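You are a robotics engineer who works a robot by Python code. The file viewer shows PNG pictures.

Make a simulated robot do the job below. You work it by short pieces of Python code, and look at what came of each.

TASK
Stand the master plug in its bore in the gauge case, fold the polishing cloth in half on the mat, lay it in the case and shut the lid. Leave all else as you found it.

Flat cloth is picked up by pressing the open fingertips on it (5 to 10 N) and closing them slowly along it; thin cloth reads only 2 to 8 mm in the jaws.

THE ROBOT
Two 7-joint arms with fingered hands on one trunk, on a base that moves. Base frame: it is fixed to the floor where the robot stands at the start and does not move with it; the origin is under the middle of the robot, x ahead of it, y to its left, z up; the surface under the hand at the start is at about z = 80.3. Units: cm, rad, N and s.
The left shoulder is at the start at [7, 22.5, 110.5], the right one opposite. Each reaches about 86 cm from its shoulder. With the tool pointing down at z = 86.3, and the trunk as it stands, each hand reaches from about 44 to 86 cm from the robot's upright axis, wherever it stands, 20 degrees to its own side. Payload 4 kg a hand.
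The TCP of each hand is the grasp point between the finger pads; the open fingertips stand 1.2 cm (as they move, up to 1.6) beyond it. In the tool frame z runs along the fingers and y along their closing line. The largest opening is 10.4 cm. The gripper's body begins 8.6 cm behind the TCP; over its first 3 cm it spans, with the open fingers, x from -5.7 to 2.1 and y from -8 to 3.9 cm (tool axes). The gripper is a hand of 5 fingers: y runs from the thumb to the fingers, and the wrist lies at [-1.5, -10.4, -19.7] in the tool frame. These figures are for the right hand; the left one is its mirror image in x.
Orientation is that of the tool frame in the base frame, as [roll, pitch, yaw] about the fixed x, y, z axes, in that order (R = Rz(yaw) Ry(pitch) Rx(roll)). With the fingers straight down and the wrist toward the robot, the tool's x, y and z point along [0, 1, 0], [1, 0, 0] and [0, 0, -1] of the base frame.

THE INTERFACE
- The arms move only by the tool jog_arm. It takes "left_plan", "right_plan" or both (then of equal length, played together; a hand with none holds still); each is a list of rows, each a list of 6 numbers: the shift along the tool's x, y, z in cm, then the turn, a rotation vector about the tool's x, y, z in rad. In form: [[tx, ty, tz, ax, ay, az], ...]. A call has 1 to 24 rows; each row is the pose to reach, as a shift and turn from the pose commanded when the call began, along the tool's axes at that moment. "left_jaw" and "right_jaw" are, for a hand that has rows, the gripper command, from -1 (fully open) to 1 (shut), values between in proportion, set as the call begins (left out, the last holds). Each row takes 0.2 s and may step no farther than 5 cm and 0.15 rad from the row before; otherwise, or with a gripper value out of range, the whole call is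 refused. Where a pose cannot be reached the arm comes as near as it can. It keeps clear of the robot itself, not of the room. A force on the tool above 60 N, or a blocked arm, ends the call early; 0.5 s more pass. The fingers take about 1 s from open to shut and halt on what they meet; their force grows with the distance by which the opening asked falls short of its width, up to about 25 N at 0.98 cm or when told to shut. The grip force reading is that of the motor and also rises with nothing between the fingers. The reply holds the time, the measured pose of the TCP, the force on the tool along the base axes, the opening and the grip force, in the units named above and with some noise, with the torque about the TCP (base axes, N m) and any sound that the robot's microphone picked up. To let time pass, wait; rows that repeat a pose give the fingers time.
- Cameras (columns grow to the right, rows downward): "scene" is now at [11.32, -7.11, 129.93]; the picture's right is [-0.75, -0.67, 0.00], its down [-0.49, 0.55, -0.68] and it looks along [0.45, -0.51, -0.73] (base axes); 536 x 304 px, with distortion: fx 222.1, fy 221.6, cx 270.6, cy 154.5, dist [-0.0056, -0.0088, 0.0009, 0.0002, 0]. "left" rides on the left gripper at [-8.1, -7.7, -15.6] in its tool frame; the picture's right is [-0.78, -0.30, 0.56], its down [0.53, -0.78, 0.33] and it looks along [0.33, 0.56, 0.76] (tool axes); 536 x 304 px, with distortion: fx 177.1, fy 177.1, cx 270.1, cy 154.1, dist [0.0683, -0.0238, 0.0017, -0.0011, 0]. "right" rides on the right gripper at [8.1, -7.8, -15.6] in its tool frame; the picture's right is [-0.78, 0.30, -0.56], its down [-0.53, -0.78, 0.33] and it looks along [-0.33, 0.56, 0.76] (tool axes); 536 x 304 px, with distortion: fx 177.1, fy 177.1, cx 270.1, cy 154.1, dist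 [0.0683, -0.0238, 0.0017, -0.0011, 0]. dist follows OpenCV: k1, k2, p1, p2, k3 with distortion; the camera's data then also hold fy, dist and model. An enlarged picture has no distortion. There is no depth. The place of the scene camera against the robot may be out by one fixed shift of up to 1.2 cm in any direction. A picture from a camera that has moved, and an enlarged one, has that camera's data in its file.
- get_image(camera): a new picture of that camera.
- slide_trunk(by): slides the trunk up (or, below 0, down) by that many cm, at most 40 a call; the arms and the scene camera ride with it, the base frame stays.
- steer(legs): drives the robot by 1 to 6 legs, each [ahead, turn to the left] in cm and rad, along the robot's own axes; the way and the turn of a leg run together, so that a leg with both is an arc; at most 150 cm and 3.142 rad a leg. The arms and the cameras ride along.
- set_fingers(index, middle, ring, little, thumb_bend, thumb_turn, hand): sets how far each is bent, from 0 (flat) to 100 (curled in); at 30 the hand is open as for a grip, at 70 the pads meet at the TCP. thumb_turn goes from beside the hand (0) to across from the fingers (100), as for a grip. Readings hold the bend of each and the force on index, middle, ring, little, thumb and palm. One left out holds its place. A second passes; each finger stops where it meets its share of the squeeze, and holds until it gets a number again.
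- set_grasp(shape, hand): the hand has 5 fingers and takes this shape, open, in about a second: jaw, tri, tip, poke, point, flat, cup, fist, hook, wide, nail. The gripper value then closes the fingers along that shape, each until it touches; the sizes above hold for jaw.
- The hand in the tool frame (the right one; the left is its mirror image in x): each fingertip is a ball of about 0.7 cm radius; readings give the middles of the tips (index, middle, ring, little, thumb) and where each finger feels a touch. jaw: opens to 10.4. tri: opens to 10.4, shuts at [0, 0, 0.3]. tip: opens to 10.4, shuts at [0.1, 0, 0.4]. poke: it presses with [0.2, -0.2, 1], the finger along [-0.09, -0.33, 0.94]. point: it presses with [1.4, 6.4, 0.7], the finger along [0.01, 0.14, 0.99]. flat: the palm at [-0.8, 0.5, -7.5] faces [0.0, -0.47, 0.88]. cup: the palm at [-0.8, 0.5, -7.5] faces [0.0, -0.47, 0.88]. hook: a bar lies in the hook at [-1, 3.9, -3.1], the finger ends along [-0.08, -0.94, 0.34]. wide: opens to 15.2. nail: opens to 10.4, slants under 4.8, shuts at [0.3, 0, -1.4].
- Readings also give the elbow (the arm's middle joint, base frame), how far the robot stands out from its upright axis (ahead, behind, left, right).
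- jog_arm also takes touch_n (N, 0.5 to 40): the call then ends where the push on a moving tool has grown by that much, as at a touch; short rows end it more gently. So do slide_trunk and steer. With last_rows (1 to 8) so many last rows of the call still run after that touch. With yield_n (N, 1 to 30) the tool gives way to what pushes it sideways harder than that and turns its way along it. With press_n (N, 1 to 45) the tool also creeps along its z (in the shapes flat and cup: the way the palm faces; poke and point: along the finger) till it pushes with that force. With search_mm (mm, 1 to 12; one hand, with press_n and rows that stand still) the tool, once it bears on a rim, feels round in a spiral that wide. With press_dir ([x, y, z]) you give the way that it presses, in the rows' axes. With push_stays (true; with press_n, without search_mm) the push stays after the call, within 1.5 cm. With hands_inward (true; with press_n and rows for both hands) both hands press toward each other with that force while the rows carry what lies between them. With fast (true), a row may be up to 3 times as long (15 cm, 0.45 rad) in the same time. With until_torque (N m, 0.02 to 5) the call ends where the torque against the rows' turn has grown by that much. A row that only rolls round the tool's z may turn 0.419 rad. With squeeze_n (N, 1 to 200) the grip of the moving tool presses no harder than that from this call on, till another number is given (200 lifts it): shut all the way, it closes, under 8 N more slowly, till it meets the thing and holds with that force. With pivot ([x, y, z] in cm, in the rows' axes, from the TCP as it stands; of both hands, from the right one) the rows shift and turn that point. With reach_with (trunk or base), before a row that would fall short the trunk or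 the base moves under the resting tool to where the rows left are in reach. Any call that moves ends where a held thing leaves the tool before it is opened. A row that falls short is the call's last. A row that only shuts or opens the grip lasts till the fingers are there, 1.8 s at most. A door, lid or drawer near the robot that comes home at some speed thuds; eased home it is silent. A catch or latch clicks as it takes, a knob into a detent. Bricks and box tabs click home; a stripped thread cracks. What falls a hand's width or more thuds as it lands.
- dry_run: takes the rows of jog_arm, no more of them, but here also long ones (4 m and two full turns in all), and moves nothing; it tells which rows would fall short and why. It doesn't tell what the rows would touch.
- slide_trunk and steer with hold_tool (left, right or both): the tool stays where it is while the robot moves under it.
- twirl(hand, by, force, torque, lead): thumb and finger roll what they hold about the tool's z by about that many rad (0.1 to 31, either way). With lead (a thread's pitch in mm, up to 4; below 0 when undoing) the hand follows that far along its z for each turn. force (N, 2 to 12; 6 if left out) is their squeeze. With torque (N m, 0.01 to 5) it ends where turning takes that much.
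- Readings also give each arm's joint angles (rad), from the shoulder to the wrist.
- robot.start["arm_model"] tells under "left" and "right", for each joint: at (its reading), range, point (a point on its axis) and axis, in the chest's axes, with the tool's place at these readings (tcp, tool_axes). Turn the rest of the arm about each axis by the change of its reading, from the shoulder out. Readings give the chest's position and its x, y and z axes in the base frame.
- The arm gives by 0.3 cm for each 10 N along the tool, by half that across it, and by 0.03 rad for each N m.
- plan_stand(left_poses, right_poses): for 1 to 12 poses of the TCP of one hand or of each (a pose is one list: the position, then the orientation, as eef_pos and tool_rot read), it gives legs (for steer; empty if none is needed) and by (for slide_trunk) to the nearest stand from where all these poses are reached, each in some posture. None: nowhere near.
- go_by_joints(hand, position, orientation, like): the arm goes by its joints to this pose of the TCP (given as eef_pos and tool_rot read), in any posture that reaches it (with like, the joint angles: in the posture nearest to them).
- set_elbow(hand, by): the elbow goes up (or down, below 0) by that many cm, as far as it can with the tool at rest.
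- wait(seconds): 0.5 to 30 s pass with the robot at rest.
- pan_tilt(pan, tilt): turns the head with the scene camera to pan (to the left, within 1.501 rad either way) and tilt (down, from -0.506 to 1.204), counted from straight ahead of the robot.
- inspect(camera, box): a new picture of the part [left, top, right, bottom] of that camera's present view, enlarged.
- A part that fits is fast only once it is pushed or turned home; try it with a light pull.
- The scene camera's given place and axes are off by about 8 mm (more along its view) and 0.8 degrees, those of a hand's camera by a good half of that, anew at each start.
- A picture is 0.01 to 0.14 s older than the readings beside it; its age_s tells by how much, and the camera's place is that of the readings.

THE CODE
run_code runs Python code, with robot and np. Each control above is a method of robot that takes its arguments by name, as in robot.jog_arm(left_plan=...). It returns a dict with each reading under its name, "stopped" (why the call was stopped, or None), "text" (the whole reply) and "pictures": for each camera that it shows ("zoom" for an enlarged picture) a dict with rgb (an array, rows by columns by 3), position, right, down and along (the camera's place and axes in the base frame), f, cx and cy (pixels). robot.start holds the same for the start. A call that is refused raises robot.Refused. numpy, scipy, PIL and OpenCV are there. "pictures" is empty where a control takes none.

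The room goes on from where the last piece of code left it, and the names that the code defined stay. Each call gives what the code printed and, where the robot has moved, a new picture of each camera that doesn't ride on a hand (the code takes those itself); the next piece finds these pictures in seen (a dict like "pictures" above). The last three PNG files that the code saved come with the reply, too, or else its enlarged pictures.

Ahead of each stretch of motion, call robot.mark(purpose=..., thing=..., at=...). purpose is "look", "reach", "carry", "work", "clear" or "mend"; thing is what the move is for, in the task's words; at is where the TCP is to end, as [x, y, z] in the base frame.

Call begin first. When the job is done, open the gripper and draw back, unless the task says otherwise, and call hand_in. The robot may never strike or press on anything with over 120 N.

Request:
begin()

```text
The code runs in /workdir/runs/start0.
t: 0.0
left_eef_pos: [62.21, -8.25, 95.89]
left_tool_rot: [-3.14, -0.001, 1.571]
left_force: [-0.6, 0.2, 0.3]
left_wrist_torque: [-0.01, 0.0, -0.01]
left_gripper_width: 10.35
left_finger_force: 0.1
left_shape: jaw
left_bend: [30.0, 30.0, 30.0, 30.0, 30.0, 97.0]
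left_finger forces: [0.0, 0.1, 0.1, 0.0, 0.1, 0.0]
left_fingertips: [[-0.52, 5.77, 0.34], [1.09, 5.84, 0.43], [2.76, 5.99, 0.05], [4.26, 5.73, -1.93], [-0.03, -5.89, 0.22]]
left_joint angles: [1.759, 0.04, -1.677, 1.283, -1.984, 1.335, -1.824]
left_elbow: [39.36, 21.84, 116.4]
right_eef_pos: [36.0, -49.49, 93.39]
right_tool_rot: [-3.141, 0.0, 1.572]
right_force: [0.3, 0.5, -0.2]
right_wrist_torque: [-0.01, 0.01, -0.03]
right_gripper_width: 10.36
right_finger_force: 0.1
right_shape: jaw
right_bend: [30.0, 30.0, 30.0, 30.0, 30.0, 97.0]
right_finger forces: [0.0, 0.1, 0.0, 0.0, 0.1, 0.0]
right_fingertips: [[0.63, 5.77, 0.37], [-1.05, 5.95, 0.37], [-2.76, 5.92, 0.04], [-4.23, 5.72, -1.88], [0.05, -5.89, 0.21]]
right_joint angles: [0.01, 2.56, -0.883, 2.152, 0.81, 0.248, 1.346]
right_elbow: [8.02, -42.2, 137.25]
trunk travel left (down, up): [-60.0, 34.0]
robot x, y, heading: [-0.23, 0.08, -0.001]
stands out: [69.8, 27.0, 30.8, 55.8]
chest position: [0.02, -0.01, 110.49]
chest axes: [[1.0, 0.0, -0.0002], [0.0, 1.0, 0.0002], [0.0002, -0.0002, 1.0]]
head pan, tilt: [-0.843, 0.826]
at 0 s; pictures: scene
```

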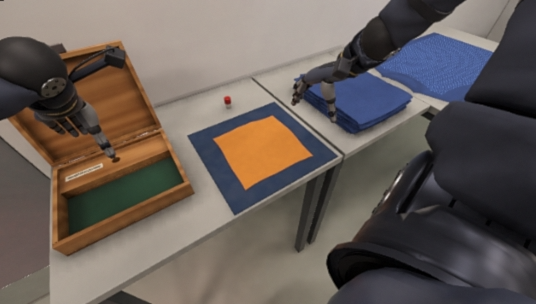

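```python
import json
from PIL import Image
print(robot.start.keys())
print(robot.start['arm_model'])
s=robot.start['pictures']['scene']
print({k:v for k,v in s.items() if k!='rgb'})
def save(p,name,scale=1):
    im=Image.fromarray(np.asarray(p['rgb']).astype('uint8'))
    if scale!=1: im=im.resize((int(im.width*scale),int(im.height*scale)),Image.LANCZOS)
    im.save(name)
L0=robot.get_image(camera='left')['pictures']['left']
R0=robot.get_image(camera='right')['pictures']['right']
S0=robot.get_image(camera='scene')['pictures']['scene']
save(L0,'l0.png',2);save(R0,'r0.png',2);save(S0,'s0.png',3)
for p in (L0,R0,S0): print({k:v for k,v in p.items() if k!='rgb'})
```

```text
dict_keys(['stopped', 'text', 't', 'left_eef_pos', 'left_tool_rot', 'left_force', 'left_wrist_torque', 'left_gripper_width', 'left_finger_force', 'left_shape', 'left_bend', 'left_finger forces', 'left_fingertips', 'left_joint angles', 'left_elbow', 'right_eef_pos', 'right_tool_rot', 'right_force', 'right_wrist_torque', 'right_gripper_width', 'right_finger_force', 'right_shape', 'right_bend', 'right_finger forces', 'right_fingertips', 'right_joint angles', 'right_elbow', 'trunk travel left (down, up)', 'robot x, y, heading', 'stands out', 'chest position', 'chest axes', 'head pan, tilt', 'pictures', 'arm_model'])
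{'left': {'at': [1.75859, 0.04014, -1.67674, 1.28282, -1.98514, 1.33553, -1.82457], 'range': [[-1.15192, 2.96706], [-0.40143, 2.56563], [-2.56563, 2.56563], [0.03491, 2.51327], [-2.86234, 2.86234], [-2.00713, 2.00713], [-3.00197, 3.00197]], 'point': [[6.98, 15.52, 0.0], [6.98, 22.52, 0.0], [16.7, 22.92, 1.85], [39.49, 21.86, 5.97], [44.67, 13.16, 5.99], [51.73, -6.68, 5.17], [55.04, -6.68, 0.78]], 'axis': [[0.0, -1.0, 0.0002], [-0.1868, 0.0002, 0.9824], [-0.9816, -0.0401, -0.1867], [0.1816, 0.1054, -0.9777], [-0.3352, 0.9413, 0.0392], [0.7731, 0.2511, 0.5825], [-0.6018, 0.0001, 0.7987]], 'slides': [False, False, False, False, False, False, False], 'tcp': [62.18, -8.18, -14.56], 'tool_axes': [[0.0, 1.0, -0.0001], [1.0, 0.0, -0.0001], [-0.0001, -0.0001, -1.0]]}, 'right': {'at': [0.011, 2.55987, -0.88314, 2.15182, 0.81018, 0.24766, 1.34513], 'range': [[-1.15192, 2.96706], [-0.40143, 2.56563], [-2.56563, 2.56563], [0.03491, 2.51327], [-2.86234, 2.86234], [-2.00713, 2.00713], [-3.00197, 3.00197]], 'point': [[6.98, -15.48, 0.01], [6.98, -22.48, 0.01], [6.89, -27.92, 8.28], [7.96, -41.9, 26.75], [13.99, -45.89, 19.68], [25.37, -50.91, 2.66], [28.68, -50.91, -1.73]], 'axis': [[0.0, -1.0, 0.0002], [-0.9999, 0.0, -0.0111], [-0.0093, -0.5492, 0.8356], [0.7688, 0.5304, 0.3572], [0.5396, -0.2384, -0.8075], [0.7786, -0.2237, 0.5863], [0.6016, 0.0005, -0.7988]], 'slides': [False, False, False, False, False, False, False], 'tcp': [35.81, -49.4, -17.07], 'tool_axes': [[-0.0004, 1.0, 0.0003], [1.0, 0.0004, -0.0002], [-0.0002, 0.0003, -1.0]]}}
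{'position': array([ 11.32,  -7.11, 129.93]), 'right': array([-0.7466, -0.6652,  0.    ]), 'down': array([-0.4888,  0.5486, -0.6783]), 'along': array([ 0.4512, -0.5064, -0.7348]), 'f': 222.1, 'cx': 270.6, 'cy': 154.5, 'fy': 221.6, 'dist': array([-0.0056, -0.0088,  0.0009,  0.0002,  0.    ]), 'model': 'radial', 'age_s': 0.028}
{'position': array([ 54.53, -16.48, 111.43]), 'right': array([-0.296 , -0.7754, -0.5579]), 'down': array([-0.7766,  0.5354, -0.3321]), 'along': array([ 0.5562,  0.3349, -0.7607]), 'f': 177.1, 'cx': 270.1, 'cy': 154.1, 'fy': 177.1, 'dist': array([ 0.0683, -0.0238,  0.0017, -0.0011,  0.    ]), 'model': 'radial', 'age_s': 0.034}
{'position': array([ 28.03, -41.4 , 109.02]), 'right': array([ 0.2963, -0.7761,  0.5567]), 'down': array([-0.7776, -0.5344, -0.3312]), 'along': array([ 0.5546, -0.3347, -0.7619]), 'f': 177.1, 'cx': 270.1, 'cy': 154.1, 'fy': 177.1, 'dist': array([ 0.0683, -0.0238,  0.0017, -0.0011,  0.    ]), 'model': 'radial', 'age_s': 0.051}
{'position': array([ 11.32,  -7.11, 129.93]), 'right': array([-0.7466, -0.6652,  0.    ]), 'down': array([-0.4888,  0.5486, -0.6783]), 'along': array([ 0.4512, -0.5064, -0.7348]), 'f': 222.1, 'cx': 270.6, 'cy': 154.5, 'fy': 221.6, 'dist': array([-0.0056, -0.0088,  0.0009,  0.0002,  0.    ]), 'model': 'radial', 'age_s': 0.028}
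at 0 s; pictures: l0.png, r0.png, s0.png
```

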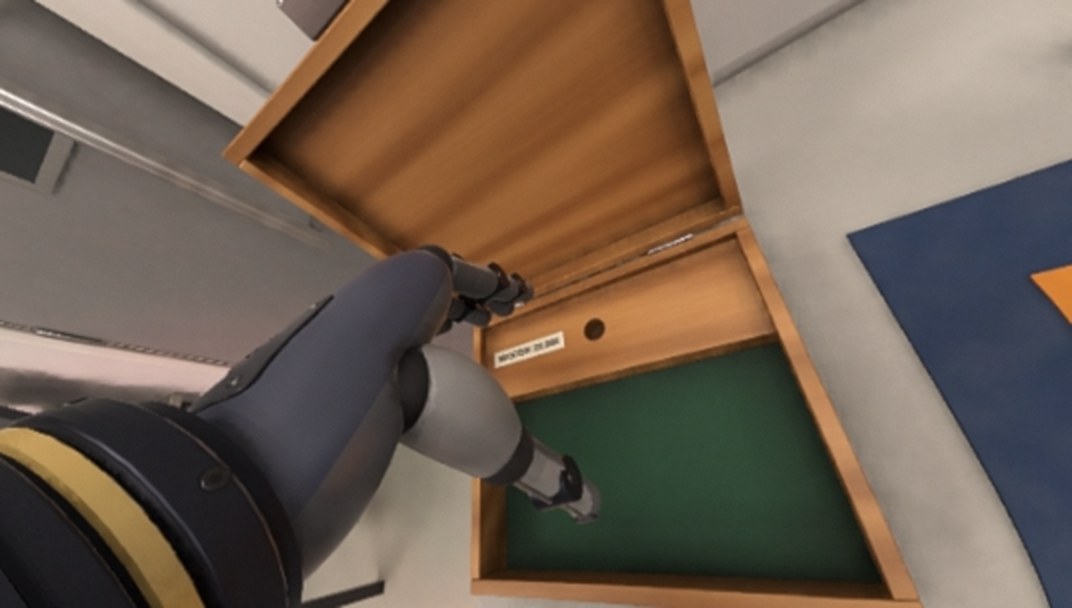

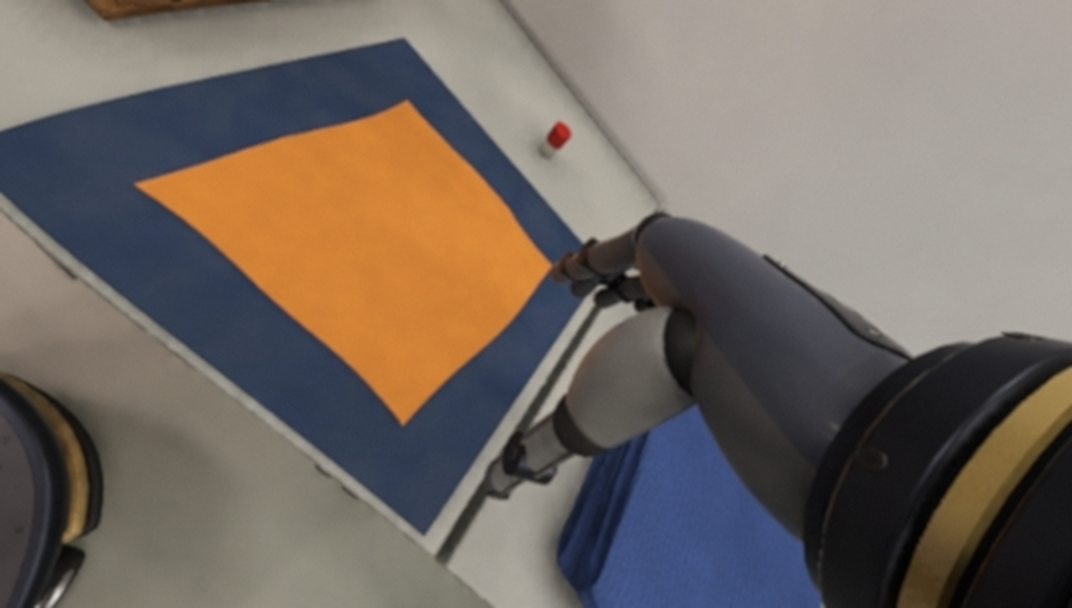

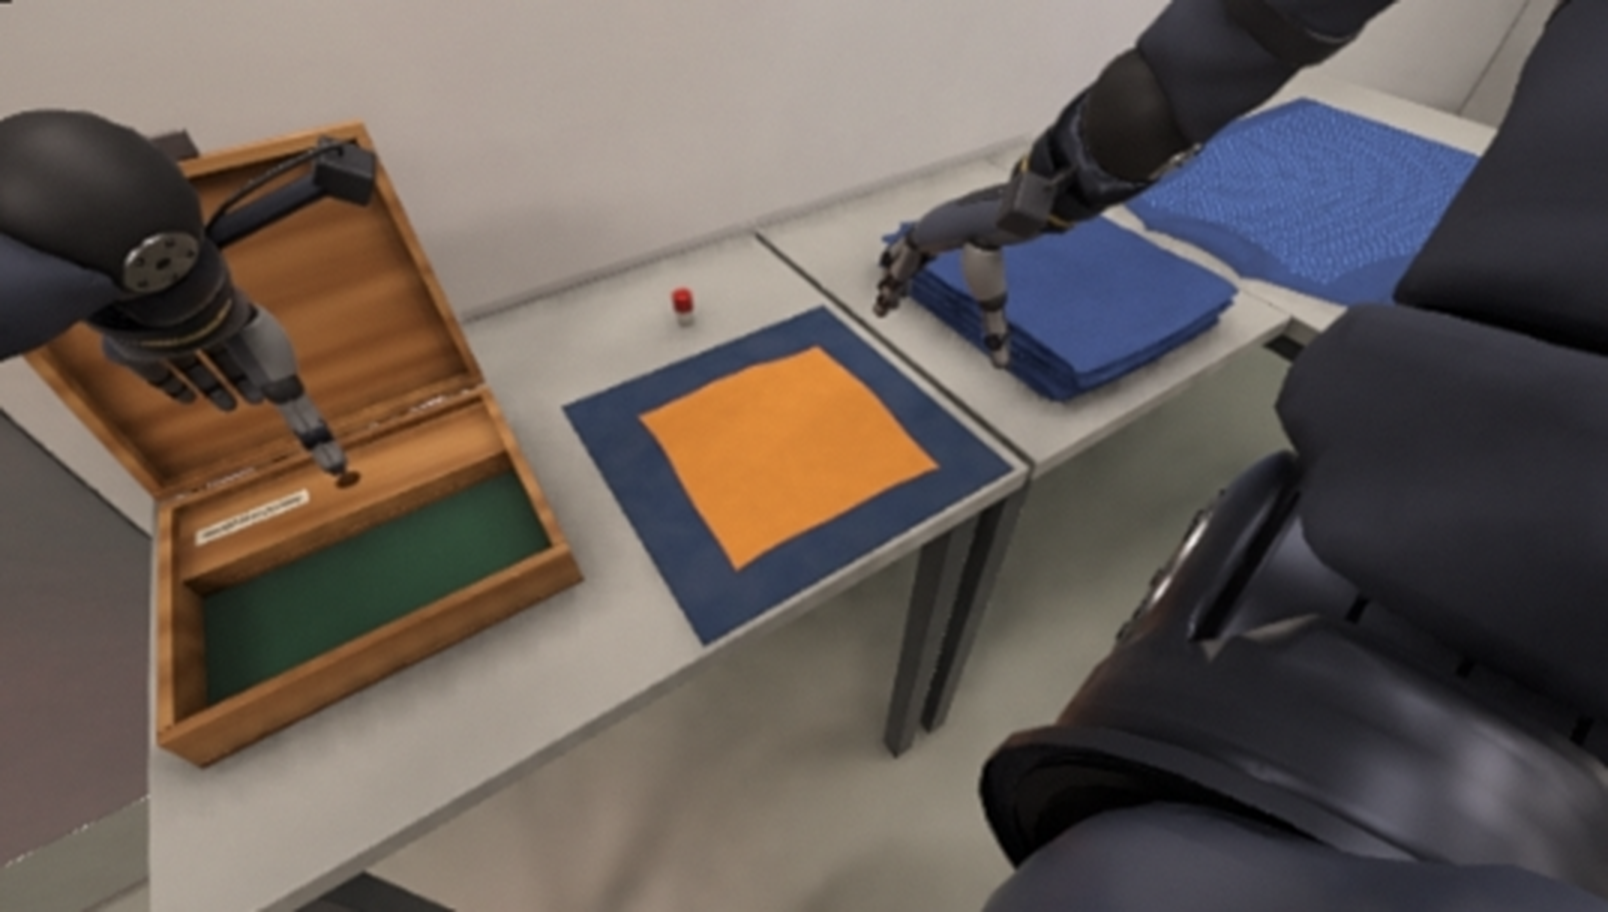

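```python
def zoom(cam,box,name=None,scale=1):
    r=robot.inspect(camera=cam,box=box)
    p=r['pictures']['zoom']
    if name: save(p,name,scale)
    return p
Zs_plug=zoom('scene',[205,85,250,120],'a.png')
Zr_plug=zoom('right',[255,48,305,88],'b.png')
Zs_case=zoom('scene',[0,20,210,270],'c.png')
for p in (Zs_plug,Zr_plug,Zs_case): print(p['rgb'].shape,{k:v for k,v in p.items() if k!='rgb'})
```

```text
(306, 536, 3) {'position': array([ 11.32,  -7.11, 129.93]), 'right': array([-0.7466, -0.6652,  0.    ]), 'down': array([-0.4888,  0.5486, -0.6783]), 'along': array([ 0.4512, -0.5064, -0.7348]), 'f': 1932.0, 'cx': 643.9, 'cy': 607.3, 'age_s': 0.028}
(306, 536, 3) {'position': array([ 28.03, -41.4 , 109.02]), 'right': array([ 0.2963, -0.7761,  0.5567]), 'down': array([-0.7776, -0.5344, -0.3312]), 'along': array([ 0.5546, -0.3347, -0.7619]), 'f': 1402.5, 'cx': 190.0, 'cy': 825.4, 'age_s': 0.051}
(306, 536, 3) {'position': array([ 11.32,  -7.11, 129.93]), 'right': array([-0.7466, -0.6652,  0.    ]), 'down': array([-0.4888,  0.5486, -0.6783]), 'along': array([ 0.4512, -0.5064, -0.7348]), 'f': 258.7, 'cx': 335.1, 'cy': 165.8, 'age_s': 0.028}
at 0 s; pictures: a.png, b.png, c.png
```

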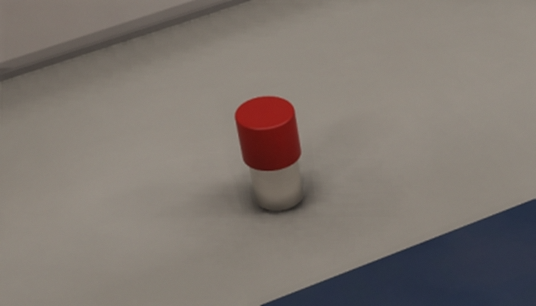

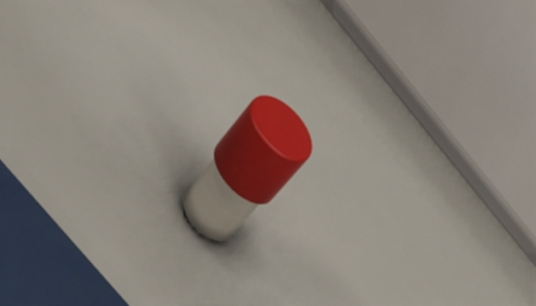

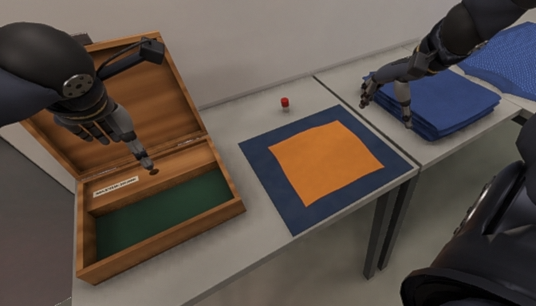

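```python
Zl_bore=zoom('left',[240,135,330,190],'a.png',2)
Zs_bore=zoom('scene',[50,120,170,200],'b.png',2)
Zs_lid=zoom('scene',[0,30,170,130],'c.png',2)
for p in (Zl_bore,Zs_bore,Zs_lid): print(p['rgb'].shape,{k:v for k,v in p.items() if k!='rgb'})
```

```text
(306, 536, 3) {'position': array([ 54.53, -16.48, 111.43]), 'right': array([-0.296 , -0.7754, -0.5579]), 'down': array([-0.7766,  0.5354, -0.3321]), 'along': array([ 0.5562,  0.3349, -0.7607]), 'f': 988.5, 'cx': 185.5, 'cy': 106.4, 'age_s': 0.034}
(306, 536, 3) {'position': array([ 11.32,  -7.11, 129.93]), 'right': array([-0.7466, -0.6652,  0.    ]), 'down': array([-0.4888,  0.5486, -0.6783]), 'along': array([ 0.4512, -0.5064, -0.7348]), 'f': 834.9, 'cx': 879.0, 'cy': 132.9, 'age_s': 0.028}
(306, 536, 3) {'position': array([ 11.32,  -7.11, 129.93]), 'right': array([-0.7466, -0.6652,  0.    ]), 'down': array([-0.4888,  0.5486, -0.6783]), 'along': array([ 0.4512, -0.5064, -0.7348]), 'f': 637.3, 'cx': 820.3, 'cy': 377.0, 'age_s': 0.028}
at 0 s; pictures: a.png, b.png, c.png
```

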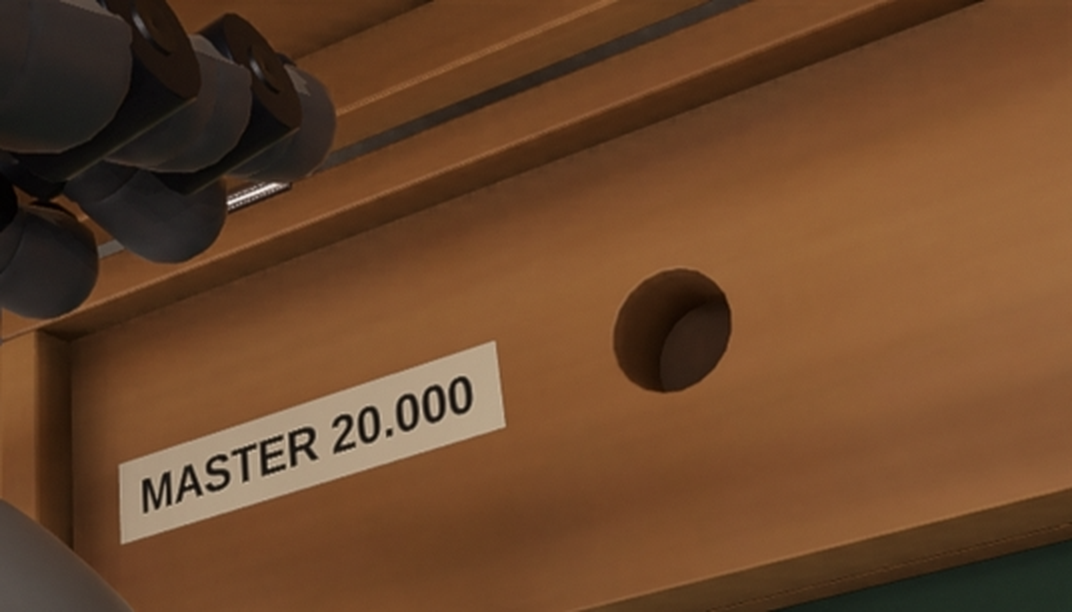

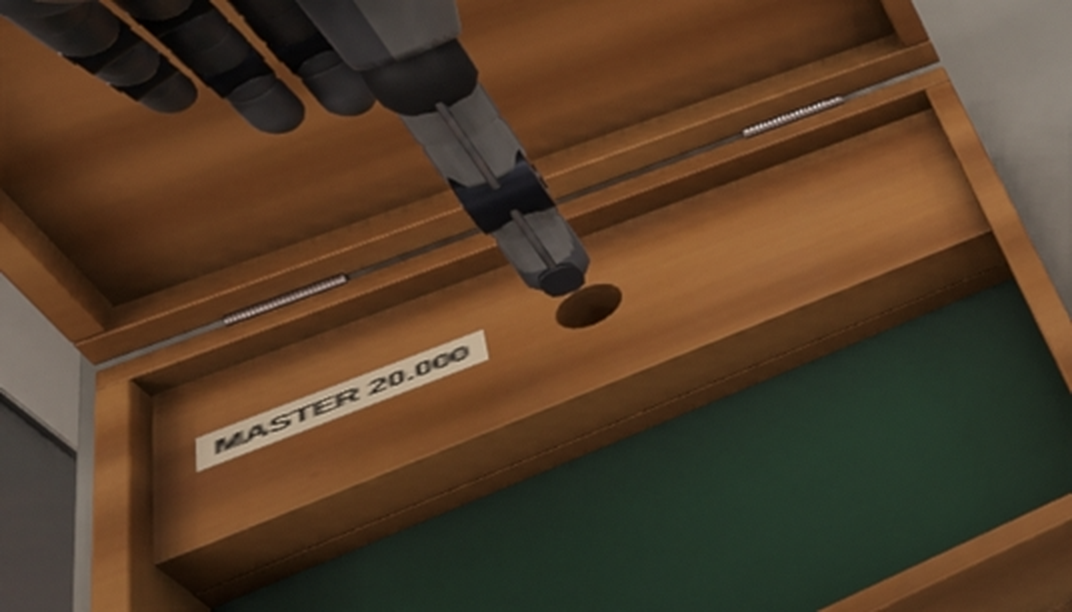

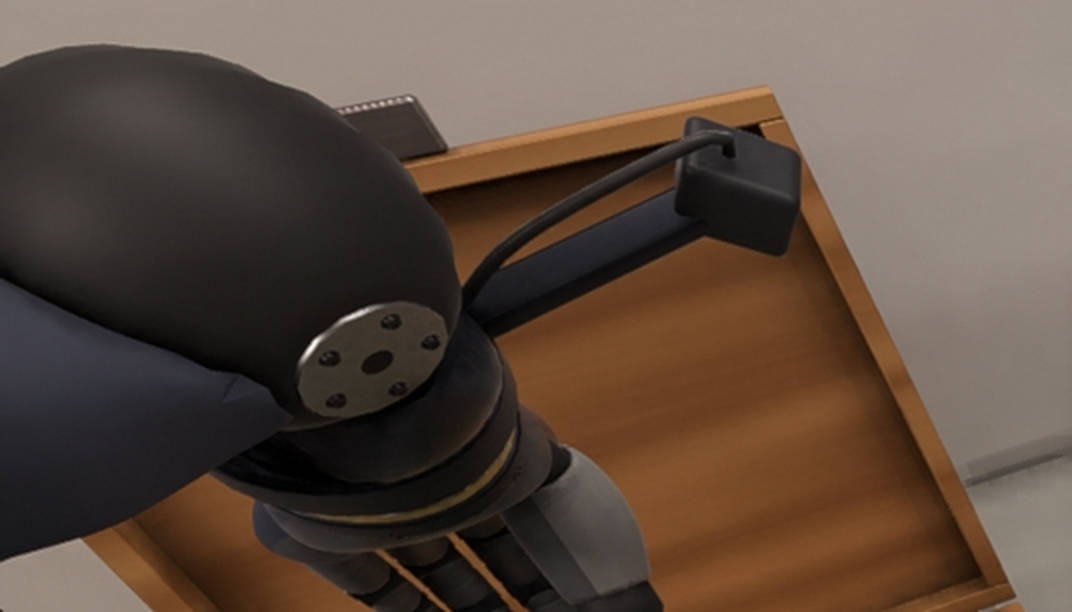

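```python
import cv2
from scipy.spatial.transform import Rotation as Rot
def ray(p,u,v):
    if 'dist' in p and p.get('dist') is not None:
        K=np.array([[p['f'],0,p['cx']],[0,p.get('fy',p['f']),p['cy']],[0,0,1]])
        x,y=cv2.undistortPoints(np.array([[[u,v]]],float),K,np.array(p['dist'],float))[0,0]
    else:
        x=(u-p['cx'])/p['f'];y=(v-p['cy'])/p['f']
    d=x*np.array(p['right'])+y*np.array(p['down'])+np.array(p['along'])
    return np.array(p['position'],float),d/np.linalg.norm(d)
def onz(p,u,v,z):
    o,d=ray(p,u,v);return o+d*(z-o[2])/d[2]
def tri(*rays):
    A=np.zeros((3,3));b=np.zeros(3)
    for o,d in rays:
        M=np.eye(3)-np.outer(d,d);A+=M;b+=M@o
    X=np.linalg.solve(A,b)
    return X,[round(float(np.linalg.norm((np.eye(3)-np.outer(d,d))@(X-o))),2) for o,d in rays]
def proj(p,X):
    d=np.array(X,float)-p['position']
    x=d@p['right']/(d@p['along']);y=d@p['down']/(d@p['along'])
    if 'dist' in p and p.get('dist') is not None:
        k1,k2,p1,p2,k3=p['dist'];r2=x*x+y*y
        g=1+k1*r2+k2*r2*r2+k3*r2**3
        x,y=x*g+2*p1*x*y+p2*(r2+2*x*x),y*g+p1*(r2+2*y*y)+2*p2*x*y
    return np.array([p['f']*x+p['cx'],p.get('fy',p['f'])*y+p['cy']])
np.set_printoptions(precision=2,suppress=True)
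print('plug top',tri(ray(Zs_plug,265.5,112),ray(Zr_plug,282,128)))
print('bore',tri(ray(Zl_bore,672/2,330/2),ray(Zs_bore,588/2,305/2)))
print('label TR',tri(ray(Zl_bore,496/2,341/2),ray(Zs_bore,484/2,330/2)))
print('label BL',tri(ray(Zl_bore,121/2,544/2),ray(Zs_bore,197/2,471/2)))
cs={'clothFL':((640,416),(408,100)),'clothFR':((819,346),(553,266)),'clothNR':((939,466),(403,426)),'clothNL':((738,571),(134,184)),'matFL':((563,407),(404,38)),'matNR':((1015,467),(425,534))}
for k,(a,b) in cs.items():
    print(k,tri(ray(S0,a[0]/3,a[1]/3),ray(R0,b[0]/2,b[1]/2)),onz(S0,a[0]/3,a[1]/3,80.5),onz(R0,b[0]/2,b[1]/2,80.5))
Zs_c2=zoom('scene',[30,110,220,265],'a.png',2)
Zs_cloth=zoom('scene',[180,95,350,220],'b.png',2)
Zl_2=zoom('left',[220,90,480,304],'c.png',2)
```

```text
plug top (array([ 65.96, -46.19,  87.19]), [0.28, 0.28])
bore (array([68.74, -8.82, 85.09]), [0.09, 0.09])
label TR (array([70.45, -5.92, 84.9 ]), [0.16, 0.16])
label BL (array([71.64,  2.85, 84.32]), [0.31, 0.31])
clothFL (array([ 58.04, -32.82,  82.86]), [0.12, 0.12]) [ 60.21 -34.05  80.5 ] [ 60.94 -32.03  80.5 ]
clothFR (array([ 49.78, -51.33,  85.55]), [0.18, 0.18]) [ 53.9 -56.2  80.5] [ 54.75 -53.55  80.5 ]
clothNR (array([ 31.62, -46.78,  83.31]), [0.92, 0.92]) [ 31.89 -49.44  80.5 ] [ 32.99 -47.04  80.5 ]
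clothNL (array([ 37.96, -26.72,  81.86]), [0.67, 0.67]) [ 37.95 -27.25  80.5 ] [ 39.2  -25.72  80.5 ]
matFL (array([ 65.66, -28.54,  82.29]), [0.01, 0.01]) [ 67.69 -29.34  80.5 ] [ 68.19 -27.68  80.5 ]
matNR (array([ 26.53, -51.86,  82.36]), [1.21, 1.21]) [ 26.11 -54.41  80.5 ] [ 27.55 -51.9   80.5 ]
at 0 s; pictures: a.png, b.png, c.png
```

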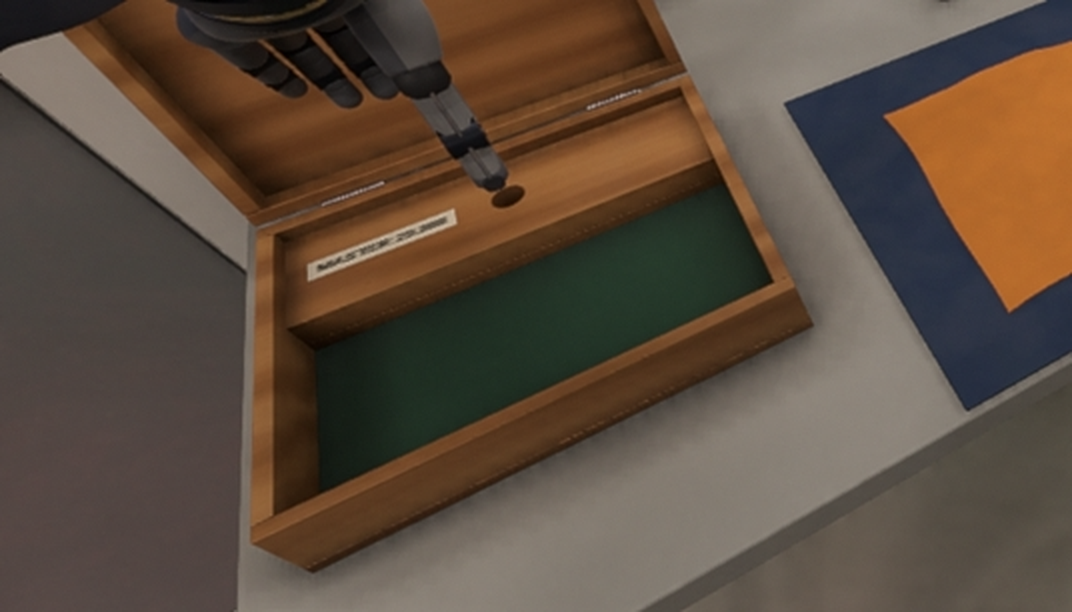

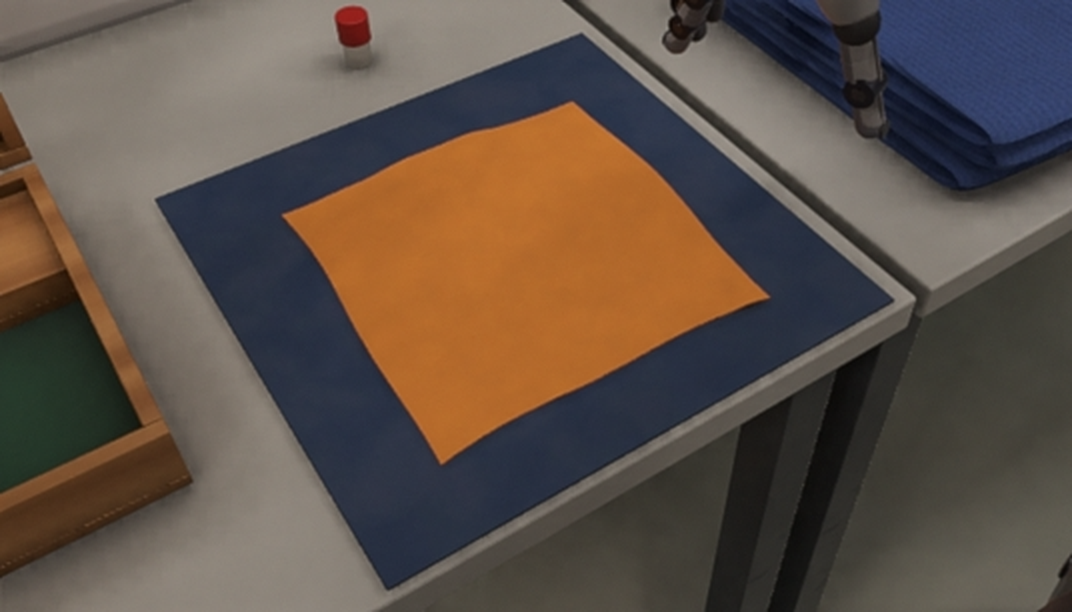

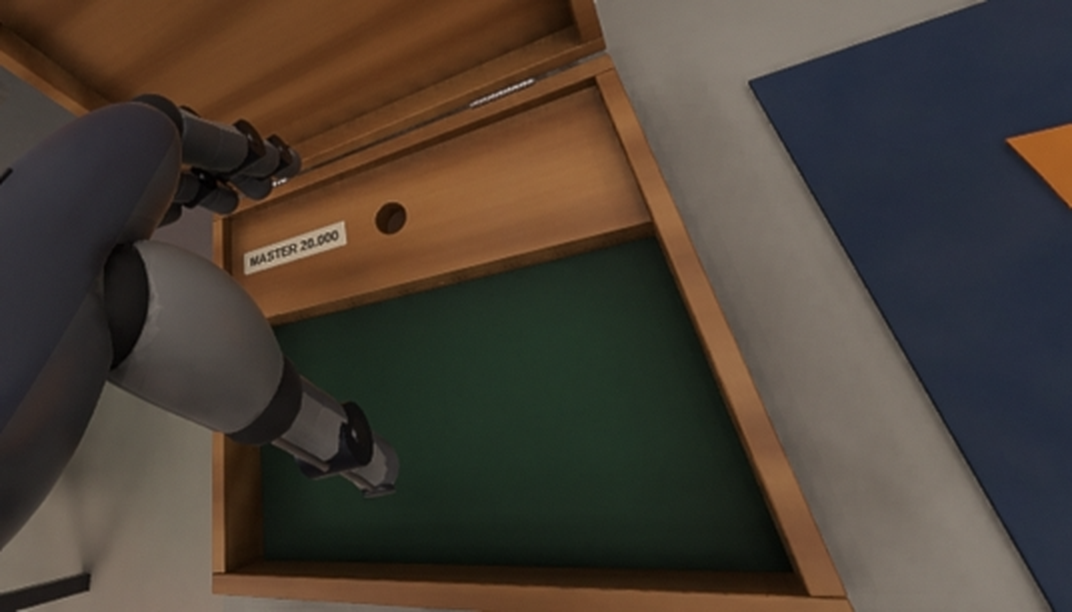

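```python
import time
def hires(cam,box=(0,0,536,304),k=4):
    base=robot.get_image(camera=cam)
    b=base['pictures'][cam]
    x0,y0,x1,y1=box
    f=b['f']*k
    W=int((x1-x0)*k);H=int((y1-y0)*k)
    cx=(b['cx']-x0+0.5)*k-0.5;cy=(b['cy']-y0+0.5)*k-0.5
    out=np.zeros((H,W,3),np.float32);wt=np.zeros((H,W),np.float32)
    tw,th=536/k,304/k
    nx=max(1,int(np.ceil((x1-x0-8)/(tw-8))));ny=max(1,int(np.ceil((y1-y0-6)/(th-6))))
    for i in range(nx):
        for j in range(ny):
            a=x0+(x1-x0-tw)*(i/(nx-1) if nx>1 else .5);c=y0+(y1-y0-th)*(j/(ny-1) if ny>1 else .5)
            a=min(max(a,0),536-tw);c=min(max(c,0),304-th)
            z=robot.inspect(camera=cam,box=[int(round(a)),int(round(c)),int(round(a+tw)),int(round(c+th))])['pictures']['zoom']
            s=f/z['f']
            M=np.array([[s,0,cx-s*z['cx']],[0,s,cy-s*z['cy']]])
            h,w=z['rgb'].shape[:2]
            ww=np.minimum.outer(np.minimum(np.arange(h),np.arange(h)[::-1]),np.minimum(np.arange(w),np.arange(w)[::-1])).astype(np.float32)+.01
            im=cv2.warpAffine(z['rgb'].astype(np.float32),M,(W,H),flags=cv2.INTER_LINEAR,borderMode=cv2.BORDER_REPLICATE)
            m=cv2.warpAffine(ww,M,(W,H))
            out+=im*m[...,None];wt+=m
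    out/=np.maximum(wt,1e-6)[...,None]
    p=dict(rgb=out.clip(0,255).astype('uint8'),position=np.array(b['position']),right=np.array(b['right']),down=np.array(b['down']),along=np.array(b['along']),f=f,cx=cx,cy=cy,cam=cam)
    p['read']={k_:v for k_,v in base.items() if k_ not in('pictures','text')}
    return p
t0=time.time()
HS0=hires('scene');HL0=hires('left');HR0=hires('right')
print(time.time()-t0, HS0['read'].keys())
save(HS0,'hs0.png');save(HL0,'hl0.png');save(HR0,'hr0.png')
```

```text
76.23535060882568 dict_keys(['stopped', 'taken'])
at 0 s; pictures: none, as the robot has not moved
```

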